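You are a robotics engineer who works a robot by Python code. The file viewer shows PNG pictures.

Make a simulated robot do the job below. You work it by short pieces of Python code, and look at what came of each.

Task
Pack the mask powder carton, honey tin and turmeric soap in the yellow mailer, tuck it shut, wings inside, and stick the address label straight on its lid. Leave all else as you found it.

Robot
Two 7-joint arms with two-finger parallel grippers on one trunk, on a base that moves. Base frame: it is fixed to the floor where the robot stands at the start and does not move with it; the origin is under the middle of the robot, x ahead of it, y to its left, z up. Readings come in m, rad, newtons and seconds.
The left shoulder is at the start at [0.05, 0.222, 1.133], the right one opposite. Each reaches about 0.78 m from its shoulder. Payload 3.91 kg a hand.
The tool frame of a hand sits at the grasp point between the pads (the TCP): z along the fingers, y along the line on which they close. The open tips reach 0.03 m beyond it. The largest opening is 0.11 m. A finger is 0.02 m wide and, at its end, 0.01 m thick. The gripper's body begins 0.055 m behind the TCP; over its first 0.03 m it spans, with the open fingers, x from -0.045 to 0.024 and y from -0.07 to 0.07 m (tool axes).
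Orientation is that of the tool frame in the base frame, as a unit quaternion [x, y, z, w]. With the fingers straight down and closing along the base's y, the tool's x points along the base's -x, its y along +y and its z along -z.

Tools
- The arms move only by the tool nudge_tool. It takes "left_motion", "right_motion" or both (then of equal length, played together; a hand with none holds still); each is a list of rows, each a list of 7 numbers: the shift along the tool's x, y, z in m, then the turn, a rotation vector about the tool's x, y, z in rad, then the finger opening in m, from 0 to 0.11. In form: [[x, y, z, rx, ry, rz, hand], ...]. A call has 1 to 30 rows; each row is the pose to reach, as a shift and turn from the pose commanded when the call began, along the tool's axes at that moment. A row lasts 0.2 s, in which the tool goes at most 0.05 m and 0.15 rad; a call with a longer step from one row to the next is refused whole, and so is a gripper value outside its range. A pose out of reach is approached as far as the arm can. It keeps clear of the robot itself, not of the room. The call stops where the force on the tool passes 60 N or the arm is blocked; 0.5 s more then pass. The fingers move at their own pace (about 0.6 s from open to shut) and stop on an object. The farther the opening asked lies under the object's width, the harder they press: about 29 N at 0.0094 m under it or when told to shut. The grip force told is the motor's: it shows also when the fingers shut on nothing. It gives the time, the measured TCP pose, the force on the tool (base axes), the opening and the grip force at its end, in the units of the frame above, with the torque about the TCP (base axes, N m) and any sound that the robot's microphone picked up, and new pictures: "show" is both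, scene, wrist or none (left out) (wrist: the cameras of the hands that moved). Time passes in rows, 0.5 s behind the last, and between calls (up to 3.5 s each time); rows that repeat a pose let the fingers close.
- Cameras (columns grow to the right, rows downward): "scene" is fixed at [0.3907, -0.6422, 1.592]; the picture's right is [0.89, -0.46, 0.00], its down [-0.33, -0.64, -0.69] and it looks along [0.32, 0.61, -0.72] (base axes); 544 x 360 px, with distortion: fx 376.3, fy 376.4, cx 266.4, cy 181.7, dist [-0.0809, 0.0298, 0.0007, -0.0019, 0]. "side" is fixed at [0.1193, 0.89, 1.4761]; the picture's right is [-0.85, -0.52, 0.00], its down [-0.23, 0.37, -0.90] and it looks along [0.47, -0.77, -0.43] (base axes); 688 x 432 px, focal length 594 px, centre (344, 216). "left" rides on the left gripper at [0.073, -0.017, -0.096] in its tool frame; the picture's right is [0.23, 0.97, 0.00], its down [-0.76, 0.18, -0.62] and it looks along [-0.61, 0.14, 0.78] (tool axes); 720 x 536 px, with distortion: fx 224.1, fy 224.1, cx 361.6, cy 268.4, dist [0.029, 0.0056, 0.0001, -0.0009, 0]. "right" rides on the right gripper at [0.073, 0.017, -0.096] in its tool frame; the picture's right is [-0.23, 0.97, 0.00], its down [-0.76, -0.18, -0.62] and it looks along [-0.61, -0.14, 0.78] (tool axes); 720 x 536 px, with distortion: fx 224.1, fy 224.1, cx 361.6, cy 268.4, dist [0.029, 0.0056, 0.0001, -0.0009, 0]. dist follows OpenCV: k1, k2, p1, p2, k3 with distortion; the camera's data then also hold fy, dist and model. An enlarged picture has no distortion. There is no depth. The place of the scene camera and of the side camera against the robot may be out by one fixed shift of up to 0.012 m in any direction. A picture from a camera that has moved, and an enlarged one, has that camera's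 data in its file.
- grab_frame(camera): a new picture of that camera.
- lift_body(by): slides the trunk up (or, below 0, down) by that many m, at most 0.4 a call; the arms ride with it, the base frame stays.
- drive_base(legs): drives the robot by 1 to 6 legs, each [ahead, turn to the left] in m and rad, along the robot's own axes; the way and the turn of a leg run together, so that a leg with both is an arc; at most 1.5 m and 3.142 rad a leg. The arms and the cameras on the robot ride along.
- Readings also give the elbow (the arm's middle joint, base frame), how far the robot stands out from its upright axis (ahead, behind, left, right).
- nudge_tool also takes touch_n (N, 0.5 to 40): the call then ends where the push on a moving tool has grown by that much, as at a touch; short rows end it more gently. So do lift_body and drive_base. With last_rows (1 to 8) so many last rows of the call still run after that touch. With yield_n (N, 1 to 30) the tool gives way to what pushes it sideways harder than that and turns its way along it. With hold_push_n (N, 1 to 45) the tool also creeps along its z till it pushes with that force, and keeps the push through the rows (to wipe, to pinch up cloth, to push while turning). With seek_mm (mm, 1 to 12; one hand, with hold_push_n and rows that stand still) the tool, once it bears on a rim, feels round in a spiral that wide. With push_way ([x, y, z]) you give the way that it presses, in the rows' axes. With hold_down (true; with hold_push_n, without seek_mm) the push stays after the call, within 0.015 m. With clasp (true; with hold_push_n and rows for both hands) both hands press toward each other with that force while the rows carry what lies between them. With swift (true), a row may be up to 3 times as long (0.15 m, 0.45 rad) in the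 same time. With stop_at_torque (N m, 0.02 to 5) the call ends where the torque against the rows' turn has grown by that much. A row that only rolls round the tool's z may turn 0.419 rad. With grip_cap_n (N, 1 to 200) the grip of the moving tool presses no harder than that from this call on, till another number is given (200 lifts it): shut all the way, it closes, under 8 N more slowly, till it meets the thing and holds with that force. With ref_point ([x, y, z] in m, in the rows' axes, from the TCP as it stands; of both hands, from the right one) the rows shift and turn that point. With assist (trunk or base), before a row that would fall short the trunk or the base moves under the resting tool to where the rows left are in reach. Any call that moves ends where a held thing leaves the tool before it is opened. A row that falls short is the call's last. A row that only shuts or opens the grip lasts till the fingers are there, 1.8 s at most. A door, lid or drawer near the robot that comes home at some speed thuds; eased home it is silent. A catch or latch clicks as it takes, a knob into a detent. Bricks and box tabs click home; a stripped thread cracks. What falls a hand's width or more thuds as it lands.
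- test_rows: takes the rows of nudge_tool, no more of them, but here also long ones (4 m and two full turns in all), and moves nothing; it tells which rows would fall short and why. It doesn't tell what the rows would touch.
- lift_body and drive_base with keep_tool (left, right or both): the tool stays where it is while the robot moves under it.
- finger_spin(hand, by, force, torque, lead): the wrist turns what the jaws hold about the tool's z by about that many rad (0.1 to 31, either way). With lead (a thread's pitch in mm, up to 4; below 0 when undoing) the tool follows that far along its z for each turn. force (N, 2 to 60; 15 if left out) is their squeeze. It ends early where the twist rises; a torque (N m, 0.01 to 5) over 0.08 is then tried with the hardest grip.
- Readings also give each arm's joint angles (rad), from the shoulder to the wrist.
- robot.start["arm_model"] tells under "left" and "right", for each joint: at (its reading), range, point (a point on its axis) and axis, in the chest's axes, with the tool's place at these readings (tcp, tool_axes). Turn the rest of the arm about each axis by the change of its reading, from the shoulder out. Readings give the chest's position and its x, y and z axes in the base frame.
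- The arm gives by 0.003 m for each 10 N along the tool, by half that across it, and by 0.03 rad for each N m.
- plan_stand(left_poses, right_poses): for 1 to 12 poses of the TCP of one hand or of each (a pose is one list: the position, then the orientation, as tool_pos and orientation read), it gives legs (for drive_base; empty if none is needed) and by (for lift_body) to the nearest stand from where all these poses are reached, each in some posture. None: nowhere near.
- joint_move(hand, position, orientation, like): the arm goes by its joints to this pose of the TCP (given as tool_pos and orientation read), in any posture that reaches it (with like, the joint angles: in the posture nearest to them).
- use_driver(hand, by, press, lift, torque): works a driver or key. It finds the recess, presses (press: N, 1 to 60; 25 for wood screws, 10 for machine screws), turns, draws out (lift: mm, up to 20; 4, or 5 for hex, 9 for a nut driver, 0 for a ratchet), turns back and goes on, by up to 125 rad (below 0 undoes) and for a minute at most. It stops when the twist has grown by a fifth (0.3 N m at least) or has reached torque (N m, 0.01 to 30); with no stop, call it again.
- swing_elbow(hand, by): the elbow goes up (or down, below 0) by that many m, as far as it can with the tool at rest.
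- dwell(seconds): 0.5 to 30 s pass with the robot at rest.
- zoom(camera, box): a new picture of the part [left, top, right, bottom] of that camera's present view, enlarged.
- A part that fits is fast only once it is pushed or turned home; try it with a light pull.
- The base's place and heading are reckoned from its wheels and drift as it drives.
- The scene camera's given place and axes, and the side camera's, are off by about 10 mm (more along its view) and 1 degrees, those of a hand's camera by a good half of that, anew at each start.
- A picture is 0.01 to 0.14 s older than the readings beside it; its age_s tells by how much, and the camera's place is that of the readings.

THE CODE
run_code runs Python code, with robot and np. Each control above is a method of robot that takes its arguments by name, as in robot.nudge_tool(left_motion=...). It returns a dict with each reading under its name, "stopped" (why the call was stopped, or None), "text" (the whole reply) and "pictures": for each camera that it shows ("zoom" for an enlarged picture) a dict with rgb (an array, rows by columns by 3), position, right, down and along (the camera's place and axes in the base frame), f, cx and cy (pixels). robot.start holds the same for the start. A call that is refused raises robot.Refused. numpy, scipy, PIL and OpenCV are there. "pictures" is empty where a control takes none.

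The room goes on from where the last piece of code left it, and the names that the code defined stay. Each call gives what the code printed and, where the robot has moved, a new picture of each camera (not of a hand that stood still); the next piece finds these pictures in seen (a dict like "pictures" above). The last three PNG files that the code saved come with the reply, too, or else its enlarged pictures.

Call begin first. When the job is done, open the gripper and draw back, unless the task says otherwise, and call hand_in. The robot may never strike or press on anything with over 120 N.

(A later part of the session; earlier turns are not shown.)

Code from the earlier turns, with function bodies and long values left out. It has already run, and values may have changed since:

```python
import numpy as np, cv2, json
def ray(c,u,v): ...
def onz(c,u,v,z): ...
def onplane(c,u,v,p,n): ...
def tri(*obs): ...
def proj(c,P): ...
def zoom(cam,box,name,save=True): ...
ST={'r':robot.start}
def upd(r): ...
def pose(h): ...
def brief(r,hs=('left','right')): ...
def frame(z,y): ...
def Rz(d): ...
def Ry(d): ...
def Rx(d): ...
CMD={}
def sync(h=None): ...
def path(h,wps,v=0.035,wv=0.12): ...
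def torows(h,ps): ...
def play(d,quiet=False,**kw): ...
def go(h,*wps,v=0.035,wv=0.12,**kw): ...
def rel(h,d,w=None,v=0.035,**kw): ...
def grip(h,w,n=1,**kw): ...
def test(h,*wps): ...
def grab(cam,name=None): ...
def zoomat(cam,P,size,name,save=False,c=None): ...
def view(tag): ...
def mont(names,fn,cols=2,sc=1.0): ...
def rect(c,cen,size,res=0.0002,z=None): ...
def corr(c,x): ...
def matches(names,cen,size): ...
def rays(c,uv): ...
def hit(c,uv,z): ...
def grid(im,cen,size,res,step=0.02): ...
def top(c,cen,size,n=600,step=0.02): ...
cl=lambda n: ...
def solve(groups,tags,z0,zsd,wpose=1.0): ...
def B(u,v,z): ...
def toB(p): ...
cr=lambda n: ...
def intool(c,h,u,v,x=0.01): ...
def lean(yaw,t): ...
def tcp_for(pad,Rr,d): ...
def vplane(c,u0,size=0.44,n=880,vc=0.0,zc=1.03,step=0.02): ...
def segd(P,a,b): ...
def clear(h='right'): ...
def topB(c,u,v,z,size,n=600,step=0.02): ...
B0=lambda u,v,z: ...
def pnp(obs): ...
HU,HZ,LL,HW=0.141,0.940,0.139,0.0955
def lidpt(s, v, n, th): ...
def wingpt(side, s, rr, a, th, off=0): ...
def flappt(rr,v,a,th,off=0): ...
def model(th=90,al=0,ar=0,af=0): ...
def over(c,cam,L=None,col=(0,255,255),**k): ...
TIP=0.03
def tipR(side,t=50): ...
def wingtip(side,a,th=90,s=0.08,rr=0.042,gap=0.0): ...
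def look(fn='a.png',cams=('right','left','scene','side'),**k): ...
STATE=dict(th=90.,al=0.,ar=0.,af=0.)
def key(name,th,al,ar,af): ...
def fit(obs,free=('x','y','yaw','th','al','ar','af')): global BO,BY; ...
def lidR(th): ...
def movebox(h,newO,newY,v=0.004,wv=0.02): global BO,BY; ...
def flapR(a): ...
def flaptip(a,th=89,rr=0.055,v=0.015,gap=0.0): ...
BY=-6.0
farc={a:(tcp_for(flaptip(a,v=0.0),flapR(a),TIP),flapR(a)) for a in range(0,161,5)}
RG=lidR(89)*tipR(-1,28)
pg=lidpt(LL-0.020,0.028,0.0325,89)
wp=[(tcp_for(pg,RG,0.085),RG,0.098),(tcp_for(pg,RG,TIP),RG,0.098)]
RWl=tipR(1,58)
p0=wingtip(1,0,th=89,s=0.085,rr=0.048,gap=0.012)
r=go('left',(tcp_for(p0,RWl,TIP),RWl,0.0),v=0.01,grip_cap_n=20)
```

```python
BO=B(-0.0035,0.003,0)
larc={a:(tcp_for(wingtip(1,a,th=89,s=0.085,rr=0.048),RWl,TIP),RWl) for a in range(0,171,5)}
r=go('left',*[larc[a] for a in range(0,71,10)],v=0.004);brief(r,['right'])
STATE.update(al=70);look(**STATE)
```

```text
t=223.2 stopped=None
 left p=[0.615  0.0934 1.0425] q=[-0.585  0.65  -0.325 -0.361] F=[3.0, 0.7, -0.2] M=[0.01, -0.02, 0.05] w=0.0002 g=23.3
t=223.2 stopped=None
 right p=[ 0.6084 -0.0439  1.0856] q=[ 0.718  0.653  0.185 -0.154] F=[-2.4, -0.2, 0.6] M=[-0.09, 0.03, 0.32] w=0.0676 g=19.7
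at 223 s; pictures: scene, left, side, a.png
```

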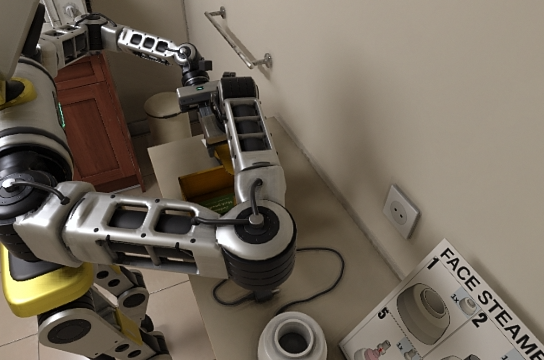

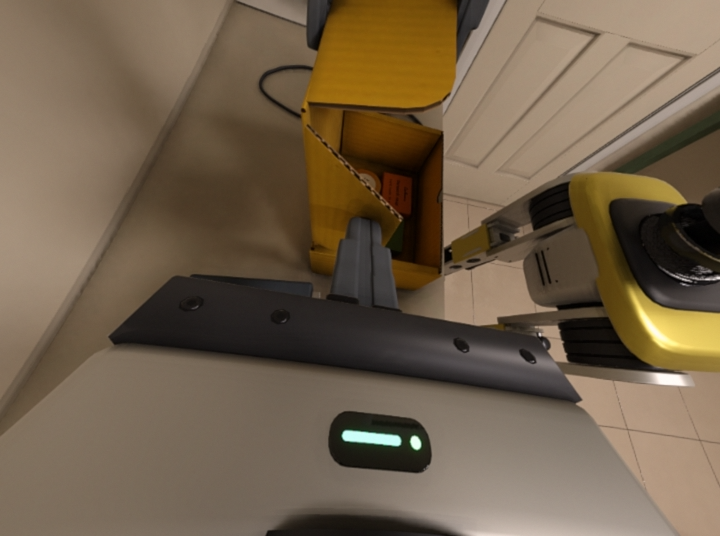

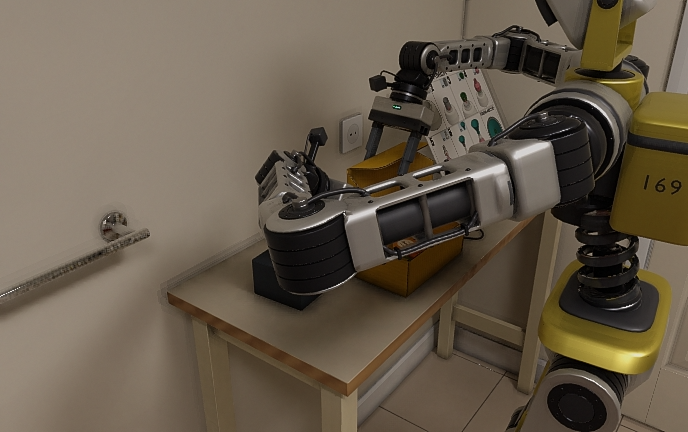

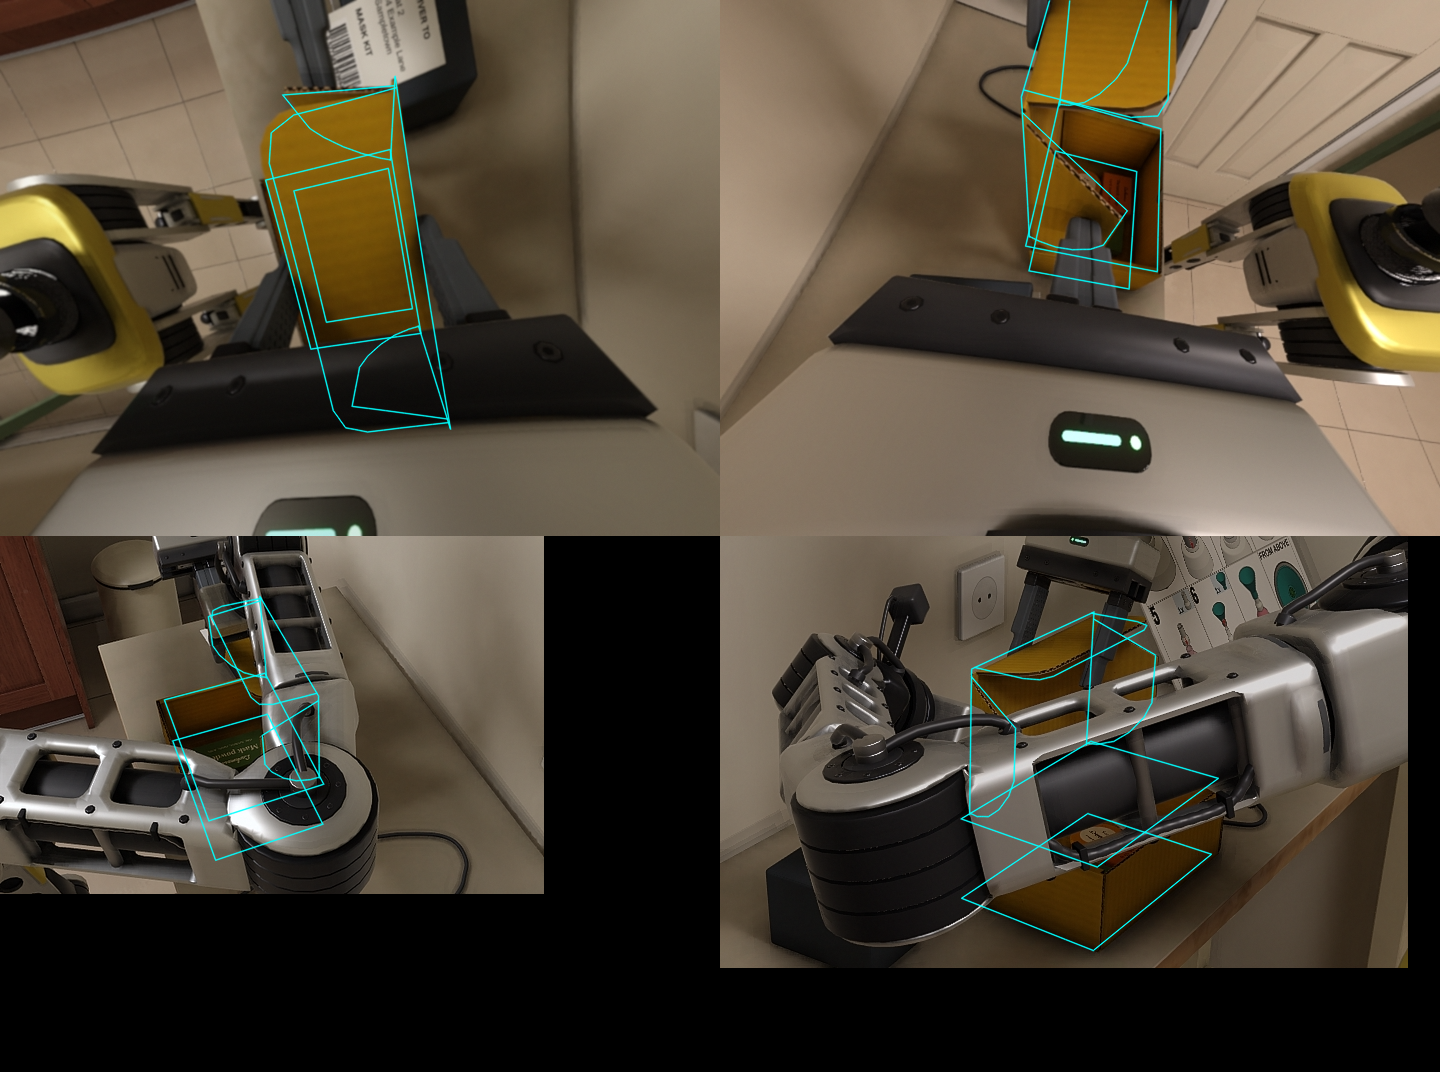

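```python
r=go('left',*[larc[a] for a in range(80,131,5)],v=0.005);brief(r,['right']);print(r['left_elbow'])
STATE.update(al=128);look('b.png',cams=('right','left'),**STATE)
r=go('left',*[larc[a] for a in range(125,84,-5)],v=0.006)
r=go('left',(CMD['left'][0]+Rz(BY).apply([0,0.04,0.015]),None),v=0.008);brief(r,['right'])
robot.dwell(seconds=1)
STATE.update(al=88);look(**STATE)
```

```text
t=226.2 stopped=None
 left p=[0.6056 0.0469 1.0406] q=[-0.584  0.651 -0.322 -0.361] F=[1.0, 3.1, 0.3] M=[0.04, -0.03, 0.03] w=0.0002 g=22.8
t=226.2 stopped=None
 right p=[ 0.6087 -0.0444  1.0856] q=[ 0.721  0.65   0.185 -0.154] F=[-0.4, -3.2, -0.2] M=[0.05, 0.04, 0.1] w=0.0676 g=19.4
[0.4581, 0.4409, 1.1753]
t=228.3 stopped=None
 left p=[0.6062 0.0805 1.0404] q=[-0.584  0.651 -0.323 -0.361] F=[0.8, 0.1, -0.6] M=[-0.03, -0.02, 0.0] w=0.0002 g=22.8
t=229.9 stopped=None
 left p=[0.6094 0.1206 1.0553] q=[-0.584  0.652 -0.323 -0.361] F=[0.7, -0.2, 0.5] M=[0.03, 0.0, -0.01] w=0.0002 g=22.5
t=229.9 stopped=None
 right p=[ 0.6088 -0.0438  1.0856] q=[ 0.722  0.649  0.187 -0.151] F=[0.4, 0.2, 0.4] M=[0.04, -0.02, 0.0] w=0.0676 g=19.3
at 231 s; pictures: scene, left, side, b.png, a.png
```

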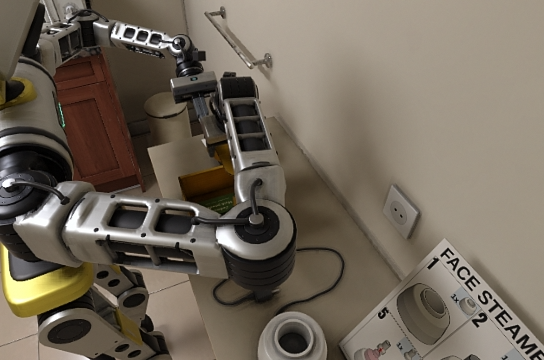

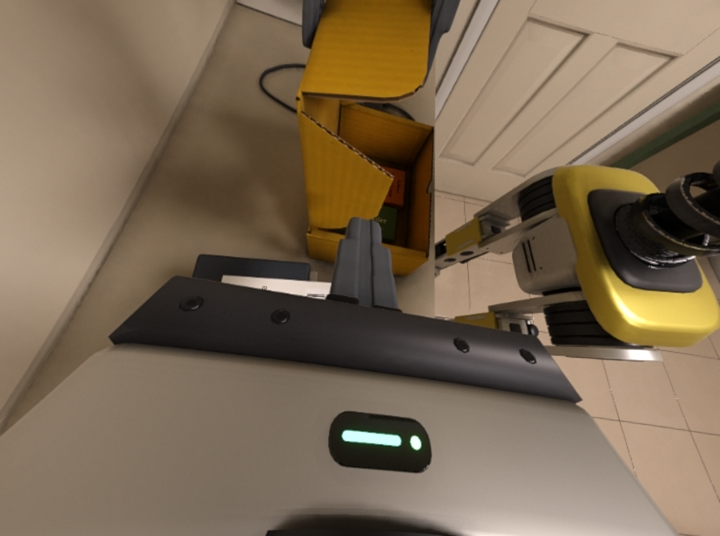

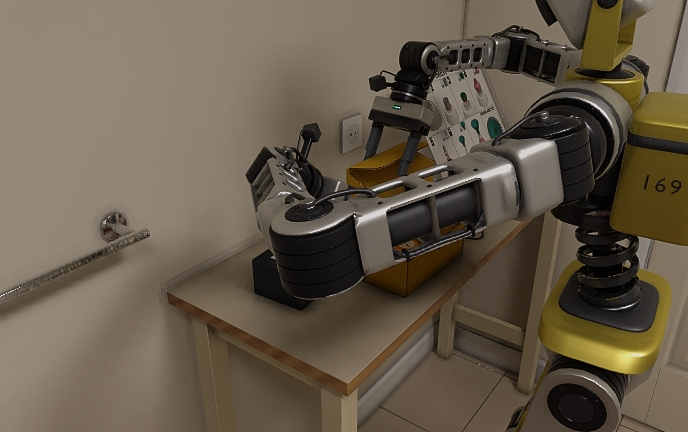

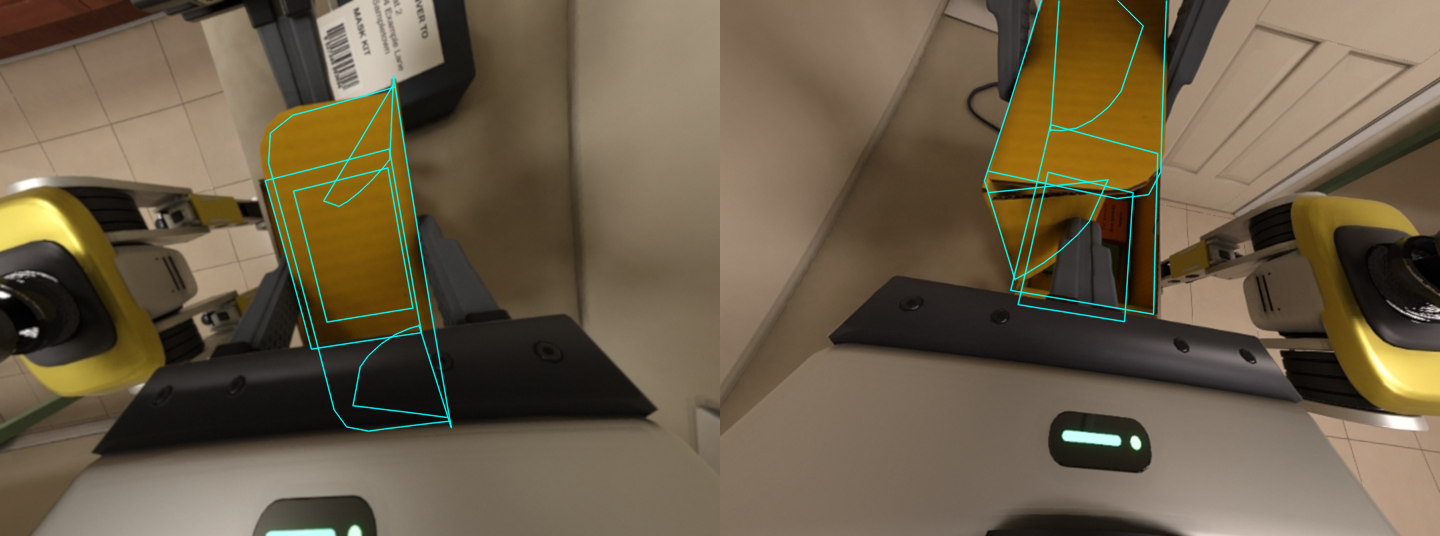

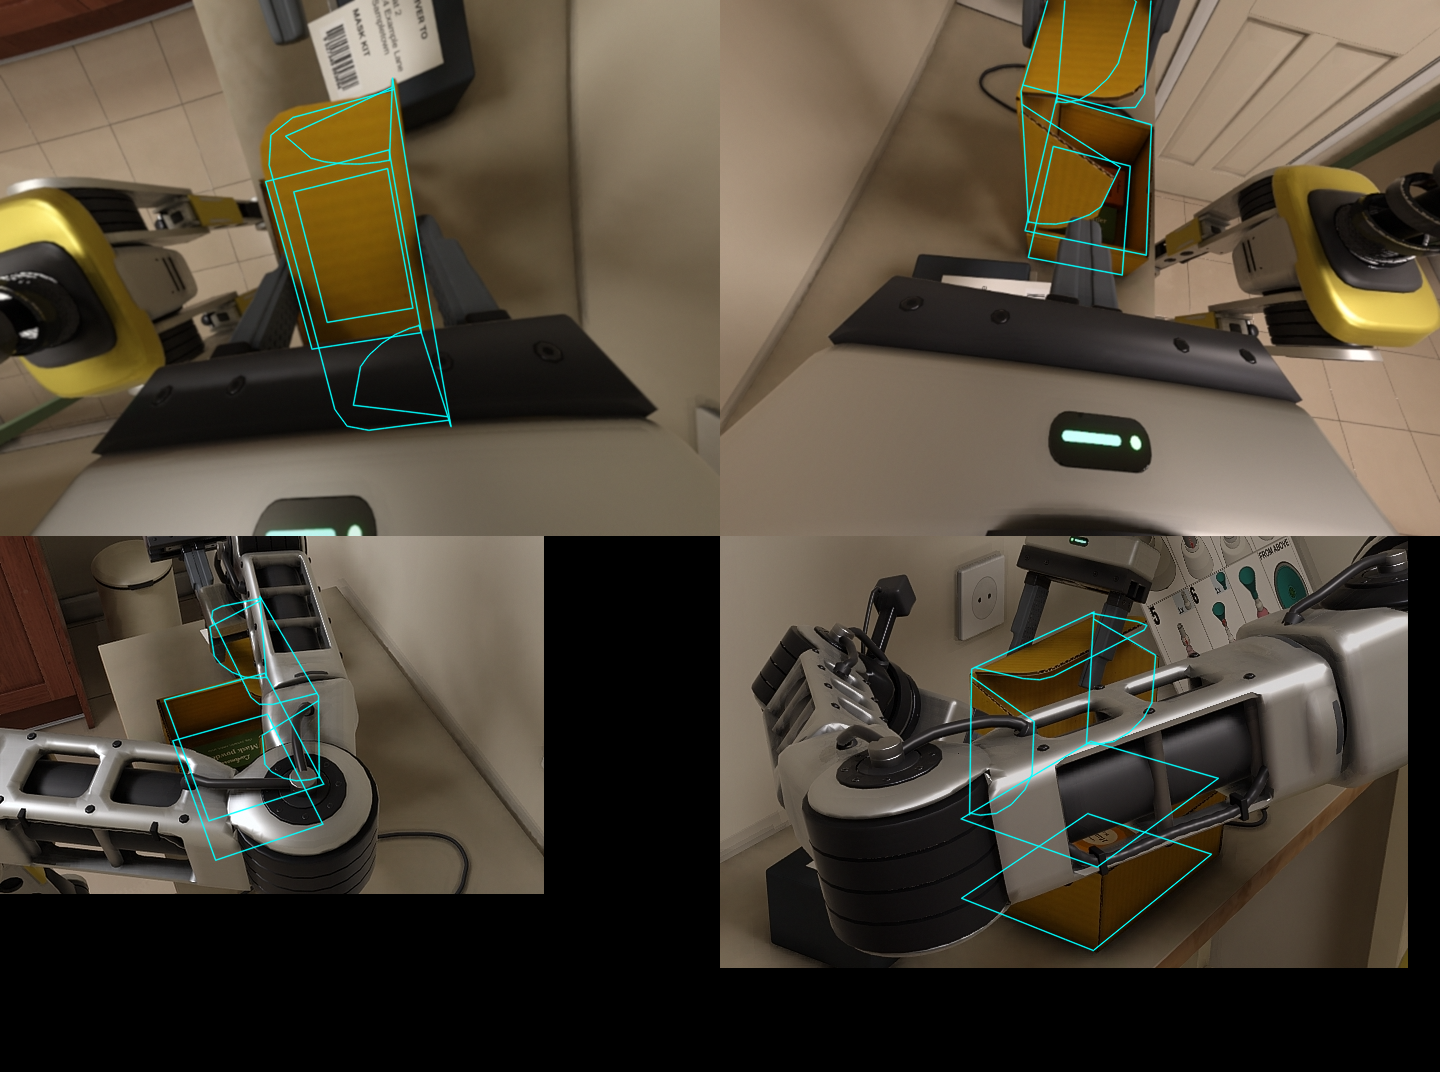

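```python
r=go('left',(CMD['left'][0]+Rz(BY).apply([0,0.04,0.02]),None),v=0.02)
r=movebox('right',B(0.012,-0.003,0)[:2],BY)
r=grip('right',0.098,2)
r=go('right',(CMD['right'][0]-CMD['right'][1].apply([0,0,0.055]),None),v=0.012)
r=go('right',([0.58,-0.22,1.12],tipR(-1,35)),v=0.025)
r=upd(robot.drive_base(legs=[[-0.10,0]]));sync();brief(r);print(r['robot x, y, heading'],r['chest position'])
```

```text
t=232.0 stopped=None
 left p=[0.6157 0.1609 1.0759] q=[-0.584  0.651 -0.323 -0.361] F=[0.2, 0.5, -0.5] M=[0.01, 0.01, 0.06] w=0.0002 g=22.6
t=233.3 stopped=None
 right p=[ 0.6202 -0.049   1.0855] q=[ 0.722  0.649  0.186 -0.154] F=[-0.8, 0.3, -0.6] M=[0.06, 0.06, -0.07] w=0.0675 g=19.6
t=234.1 stopped=None
 right p=[ 0.6205 -0.0488  1.086 ] q=[ 0.722  0.649  0.186 -0.154] F=[-0.1, -0.9, 0.1] M=[0.01, 0.0, 0.01] w=0.0980 g=0.0
t=235.6 stopped=None
 right p=[ 0.6151 -0.0746  1.1331] q=[ 0.721  0.65   0.187 -0.154] F=[0.3, 0.5, 0.1] M=[0.0, 0.01, -0.02] w=0.0980 g=0.1
t=237.4 stopped=None
 right p=[ 0.577  -0.2192  1.1178] q=[ 0.709  0.638  0.223 -0.2  ] F=[-0.5, 0.5, 0.0] M=[-0.01, 0.0, 0.0] w=0.0980 g=0.0
t=238.8 stopped=None
 left p=[0.5159 0.1602 1.076 ] q=[-0.584  0.651 -0.323 -0.361] F=[-0.5, 0.4, -0.5] M=[0.02, 0.0, 0.01] w=0.0002 g=23.0
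 right p=[ 0.4765 -0.222   1.1191] q=[ 0.71   0.638  0.225 -0.199] F=[-0.4, -0.2, 0.6] M=[-0.02, -0.06, -0.03] w=0.0980 g=0.1
[0.1134, 0.0014, 0.008] [0.1093, 0.0005, 1.2273]
at 239 s; pictures: scene, right, left, side
```

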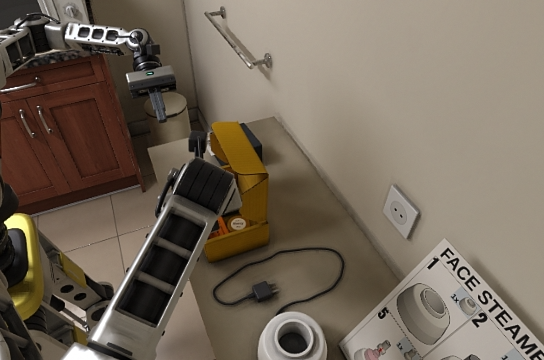

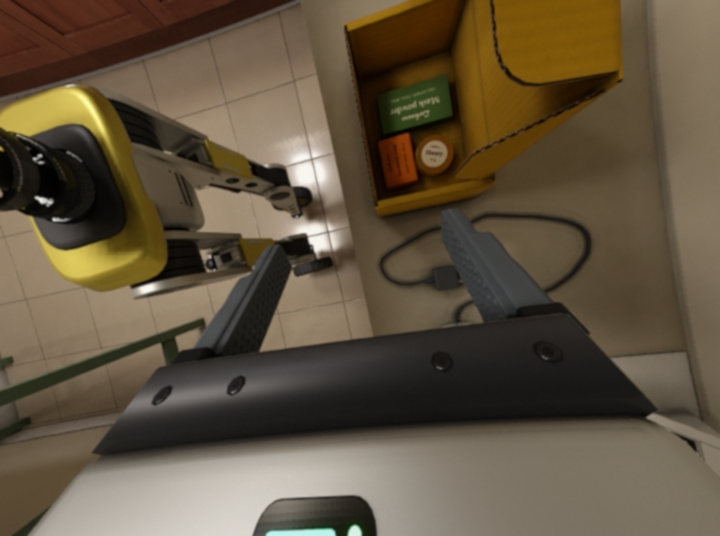

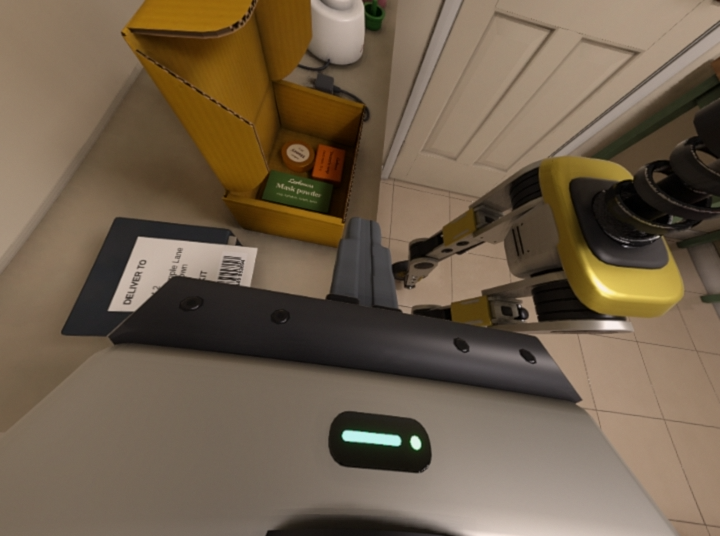

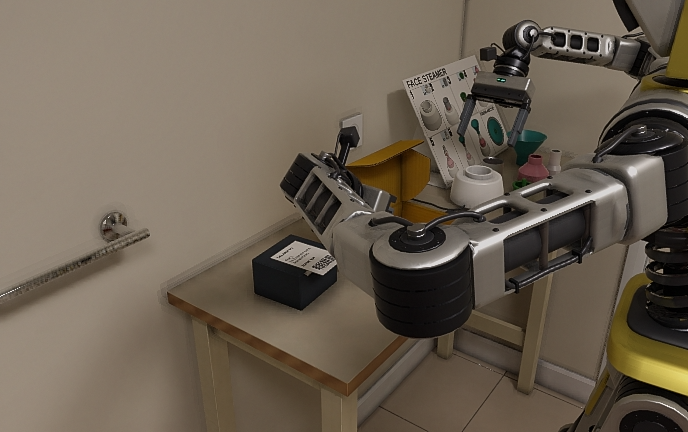

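```python
RF=lean(BY-180,-50);print(RF.apply([0,0,1]),RF.apply([1,0,0]))
wp=[([0.47,-0.20,1.06],lean(BY-135,-40),0.07),(tcp_for(B(-0.02,0,0.985),RF,TIP),RF)]
t=test('right',*wp)
r=go('right',*wp,v=0.025);print(r['right_joint angles'],r['right_elbow'])
robot.dwell(seconds=0.5)
look()
```

```text
[ 0.7618 -0.0801 -0.6428] [ 0.6393 -0.0672  0.766 ]
right hand would fall short: row 2 (row 2: joint 4 at its end (1 is at the shoulder); short by 0.163 m and 0.785 rad; another posture of the arm reaches the last pose; with assist the robot looks for a place from which the rows are in reach)
  off aim right 0.1588 0.779
t=240.7 stopped=None
 right p=[ 0.4709 -0.1938  1.0567] q=[ 0.888  0.303  0.327 -0.111] F=[0.4, -0.2, 0.2] M=[0.01, -0.02, 0.01] w=0.0697 g=0.0
  >> right hand out of reach, approached as far as the arm can: row 8 (row 8: joint 4 at its end (1 is at the shoulder); short by 0.018 m and 0.087 rad)
[1.318, 1.431, -1.431, 2.51, -2.026, 0.904, 0.552] [0.2224, -0.5135, 1.2119]
at 241 s; pictures: scene, right, side, a.png
```

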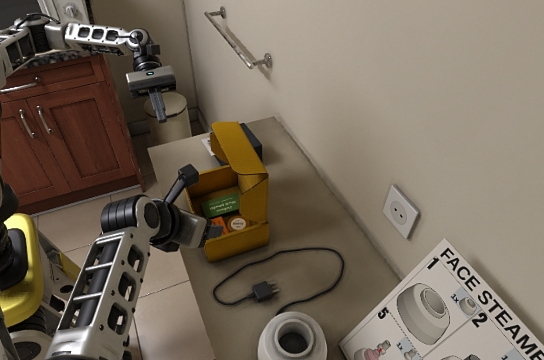

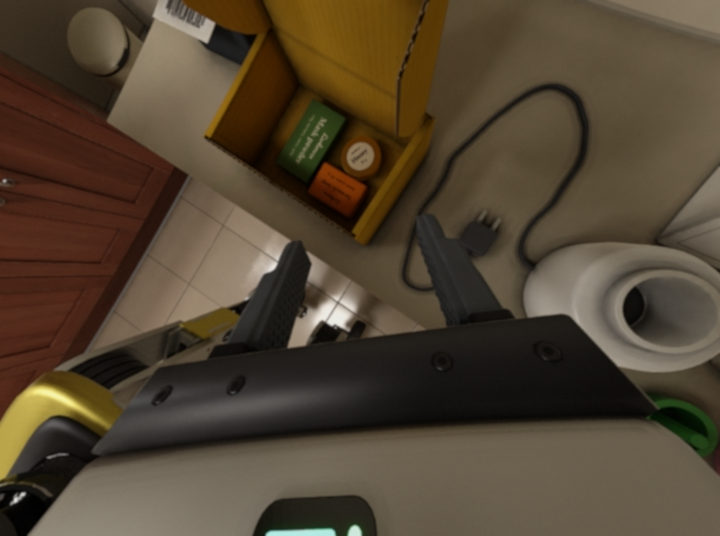

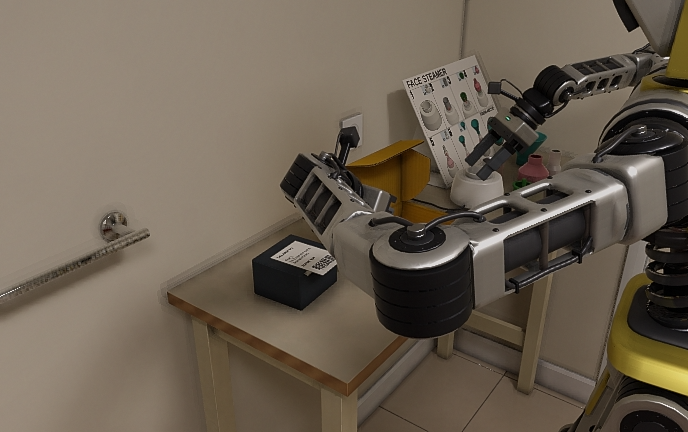

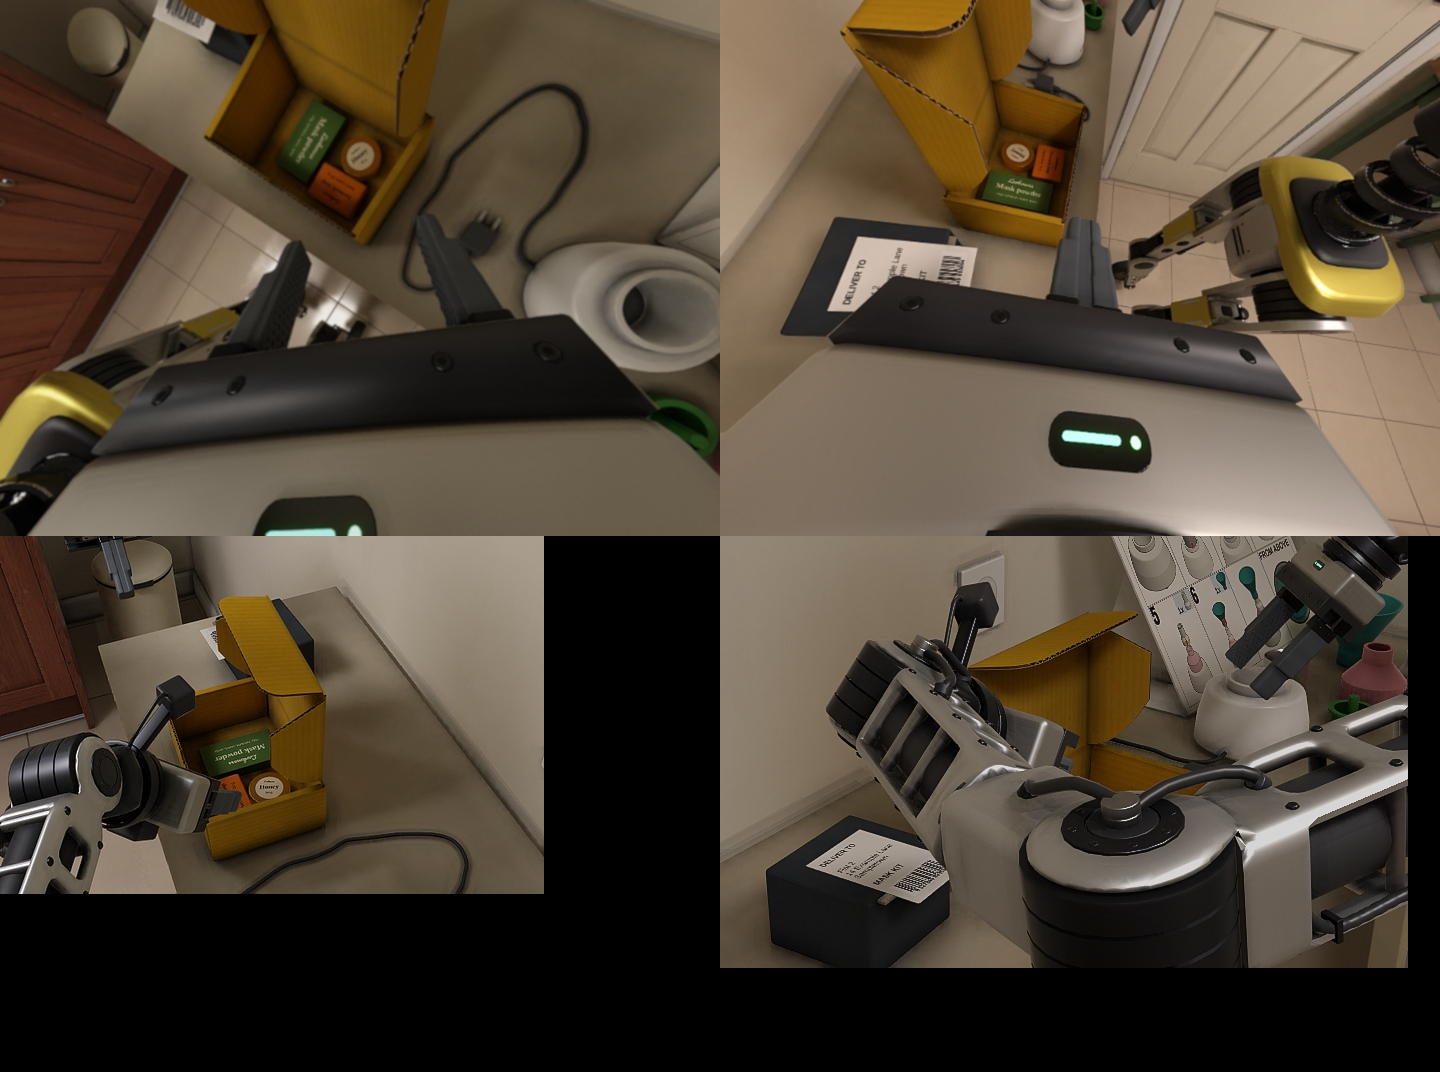

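```python
def ok(h,*wps):
    ps=path(h,wps,0.05,0.15)
    if len(ps)>30: ps=[ps[int(i)] for i in np.linspace(0,len(ps)-1,30).round()]
    r=robot.test_rows(**{h+'_motion':torows(h,ps)}); good='every row is in reach' in r['text']
    if not good: print('NOT OK',h,r['text'])
    return good
def sgo(h,*wps,**kw):
    if not ok(h,*wps): raise RuntimeError('reach')
    return go(h,*wps,**kw)
def wd(h,p,Rr):
    S=np.array(ST['r']['chest position'])+[0.05,0.2222*(1 if h=='left' else -1),0]; w=np.array(p)-Rr.apply([0,0,0.19]); return w.round(3),round(float(np.linalg.norm(w-S)),3)
R1=lean(BY-135,-35)
wp=[(tcp_for(B(0.0,-0.06,1.0),R1,TIP),R1),(tcp_for(B(0.0,0.0,0.985),lean(BY-160,-42),TIP),lean(BY-160,-42)),(tcp_for(B(-0.01,0,0.975),RF,TIP),RF)]
for w in wp: print(wd('right',*w[:2]))
r=sgo('right',*wp,v=0.02);print(r['right_joint angles'],r['right_elbow'])
robot.dwell(seconds=0.5)
look()
```

```text
(array([ 0.409, -0.187,  1.18 ]), 0.256)
(array([ 0.37 , -0.084,  1.148]), 0.264)
(array([ 0.335, -0.03 ,  1.116]), 0.283)
t=244.3 stopped=None
 right p=[ 0.478  -0.0455  0.9949] q=[ 0.906 -0.049  0.421  0.024] F=[-0.6, -0.2, -0.1] M=[0.0, 0.0, 0.0] w=0.0697 g=0.2
[1.255, 0.333, -1.773, 2.272, -2.786, 1.939, 1.948] [0.432, -0.2969, 1.132]
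at 245 s; pictures: scene, right, side, a.png
```

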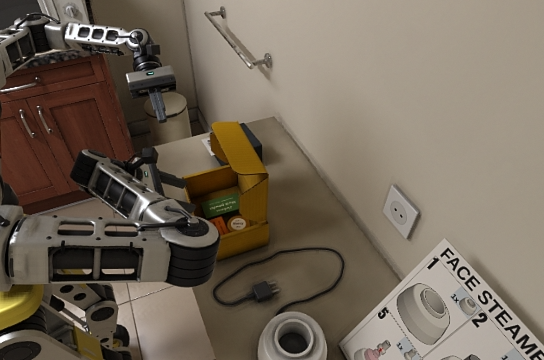

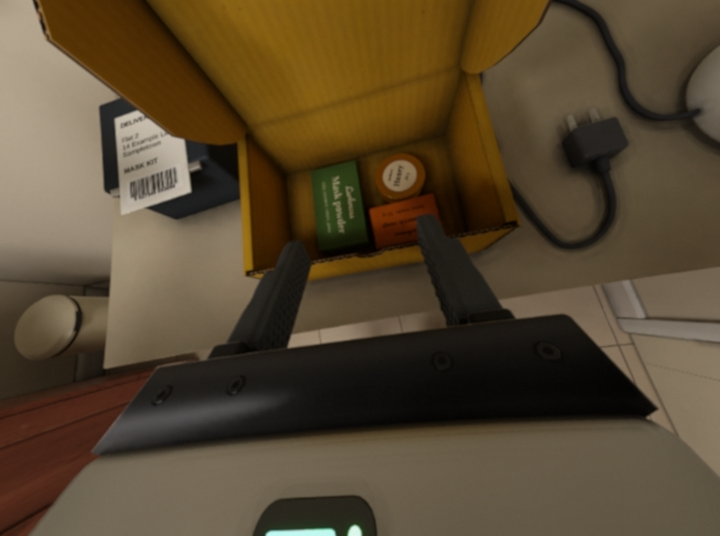

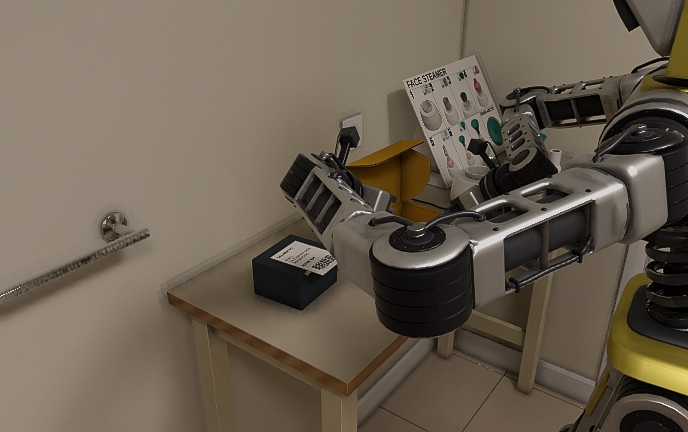

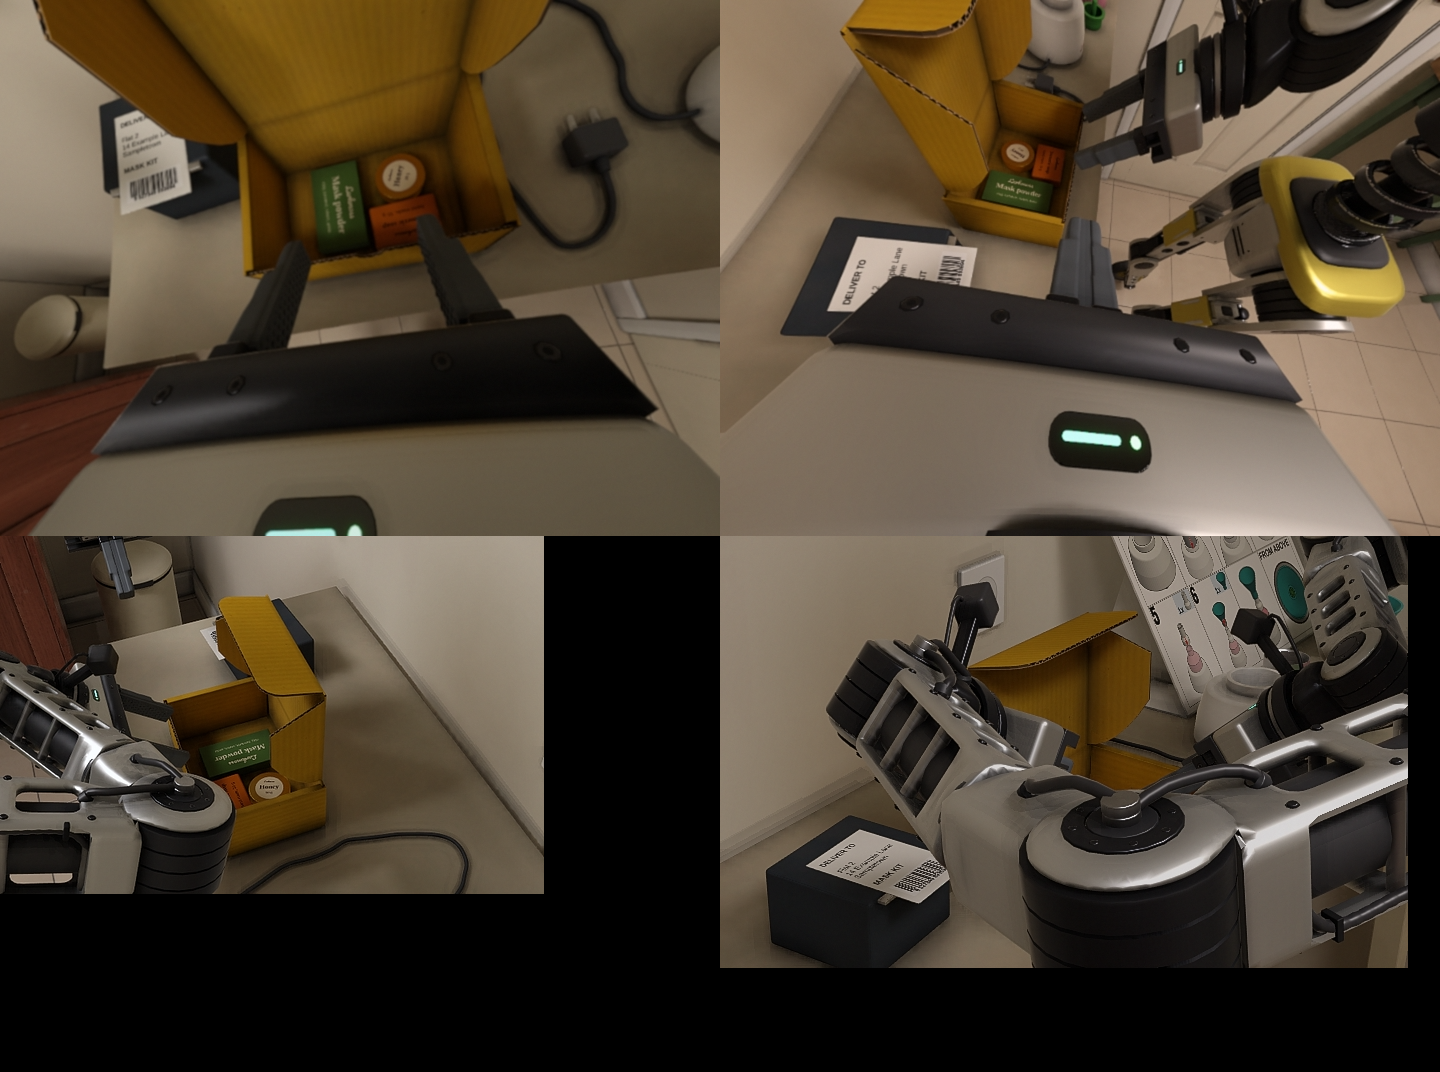

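```python
fit([('vr','right','FL',246,275),('vr','right','FR',517,227),('vr','right','BR',481,72),('vr','right','WL',46,41),
     ('vl','left','FR',364,104),('vl','left','FL',342,222),('vl','left','LL',123,33),('vl','left','WL',254,124),('vl','left','BL',222,195),('vl','left','BR',276,79),
     ('vs','scene','LR',325,159),('vs','scene','WR',271,196),('vs','scene','BR',326,252),('vs','scene','br',327,290),('vd','side','WR',430,112),('vd','side','TR',415,76),('vs','scene','TL',222,64)])
look(**STATE)
zoom('right',[200,0,560,270],'b')
```

```text
{'x': 0.5013, 'y': -0.0453, 'yaw': -6.748, 'th': 92.1448, 'al': 82.1457, 'ar': 85.054, 'af': 77.8763}
[ -1.2  -1.5  -2.7  -2.4 -10.2  -9.6  -4.6  -1.8   4.6  -1.    3.2  -0.7  -2.   -7.7   1.5  -5.    2.   -1.2  -5.6  -8.   -0.4   0.9  -4.3   1.4  -3.3  -2.6
  -6.   -0.2   2.4   0.9   5.4  -2.7  -3.3   1.5]
at 245 s; pictures: a.png, b.png
```

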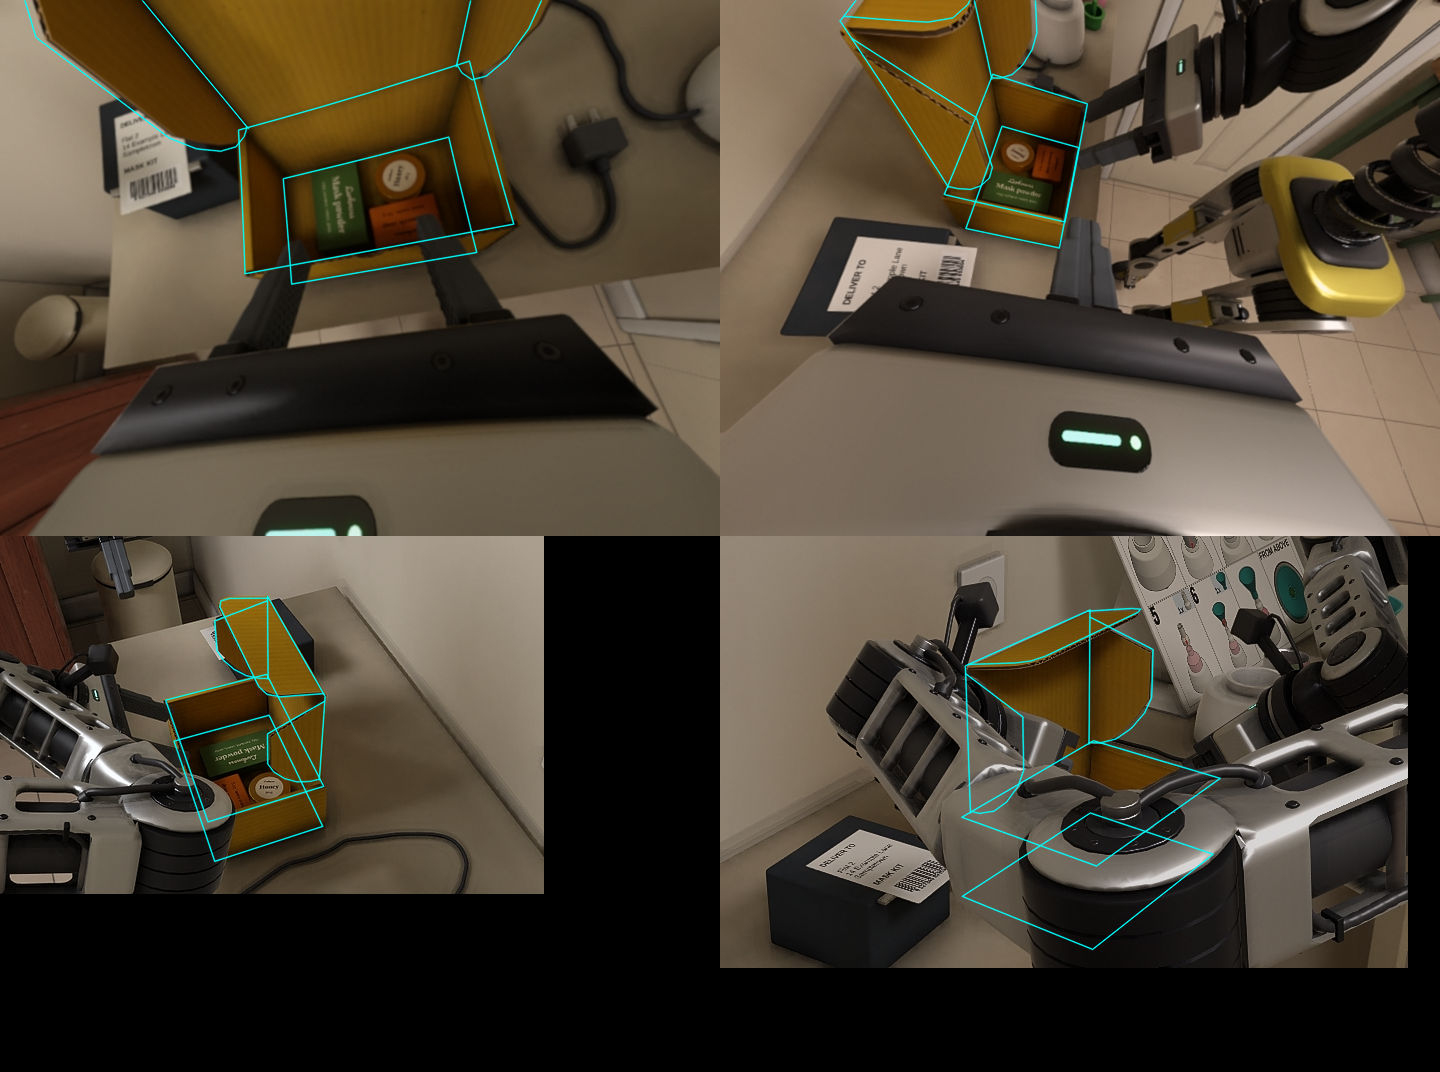

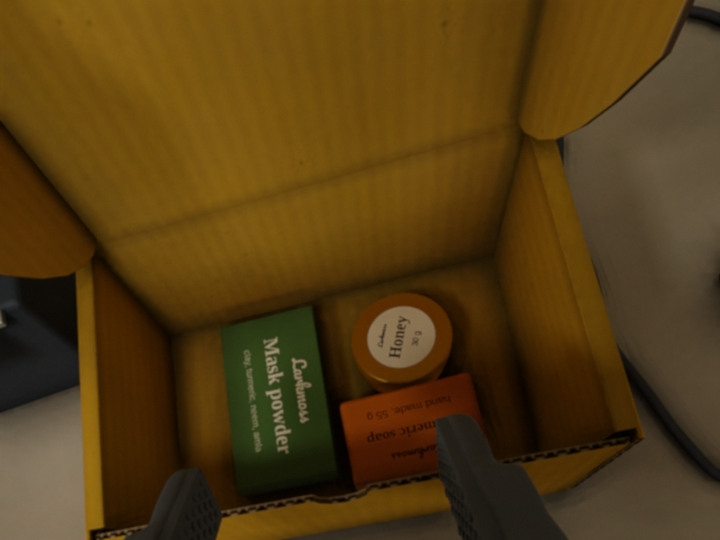

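```python
BO=np.array([0.502,-0.0455,0]);BY=-6.5;STATE.update(th=91,al=83,ar=84,af=80)
RWr=tipR(-1,58);RWl=tipR(1,58)
pr=wingtip(-1,84,th=91,s=0.085,rr=0.048,gap=0.012);pl=wingtip(1,83,th=91,s=0.085,rr=0.048,gap=0.012)
wp=[(tcp_for(B(0.0,0.0,0.985),lean(BY-160,-42),TIP),lean(BY-160,-42)),(tcp_for(B(0.01,-0.07,1.0),R1,TIP),R1,0.0),(tcp_for(B(0.04,-0.15,1.03),lean(BY-105,-45),TIP),lean(BY-105,-45)),(tcp_for(pr,RWr,0.05),RWr),(tcp_for(pr,RWr,TIP),RWr)]
r=sgo('right',*wp,v=0.02)
r=sgo('left',(tcp_for(pl,RWl,0.07),RWl),(tcp_for(pl,RWl,TIP),RWl),v=0.015)
robot.dwell(seconds=0.5)
look(**STATE)
```

```text
t=248.9 stopped=None
 right p=[ 0.5793 -0.2053  1.0418] q=[ 0.655  0.58   0.362 -0.322] F=[0.2, 0.1, -0.3] M=[-0.04, 0.02, 0.0] w=0.0001 g=0.0
t=251.6 stopped=None
 left p=[0.6144 0.0892 1.0426] q=[-0.583  0.651 -0.323 -0.362] F=[0.6, 0.0, -0.4] M=[-0.01, 0.0, 0.02] w=0.0002 g=23.0
at 252 s; pictures: scene, right, left, side, a.png
```

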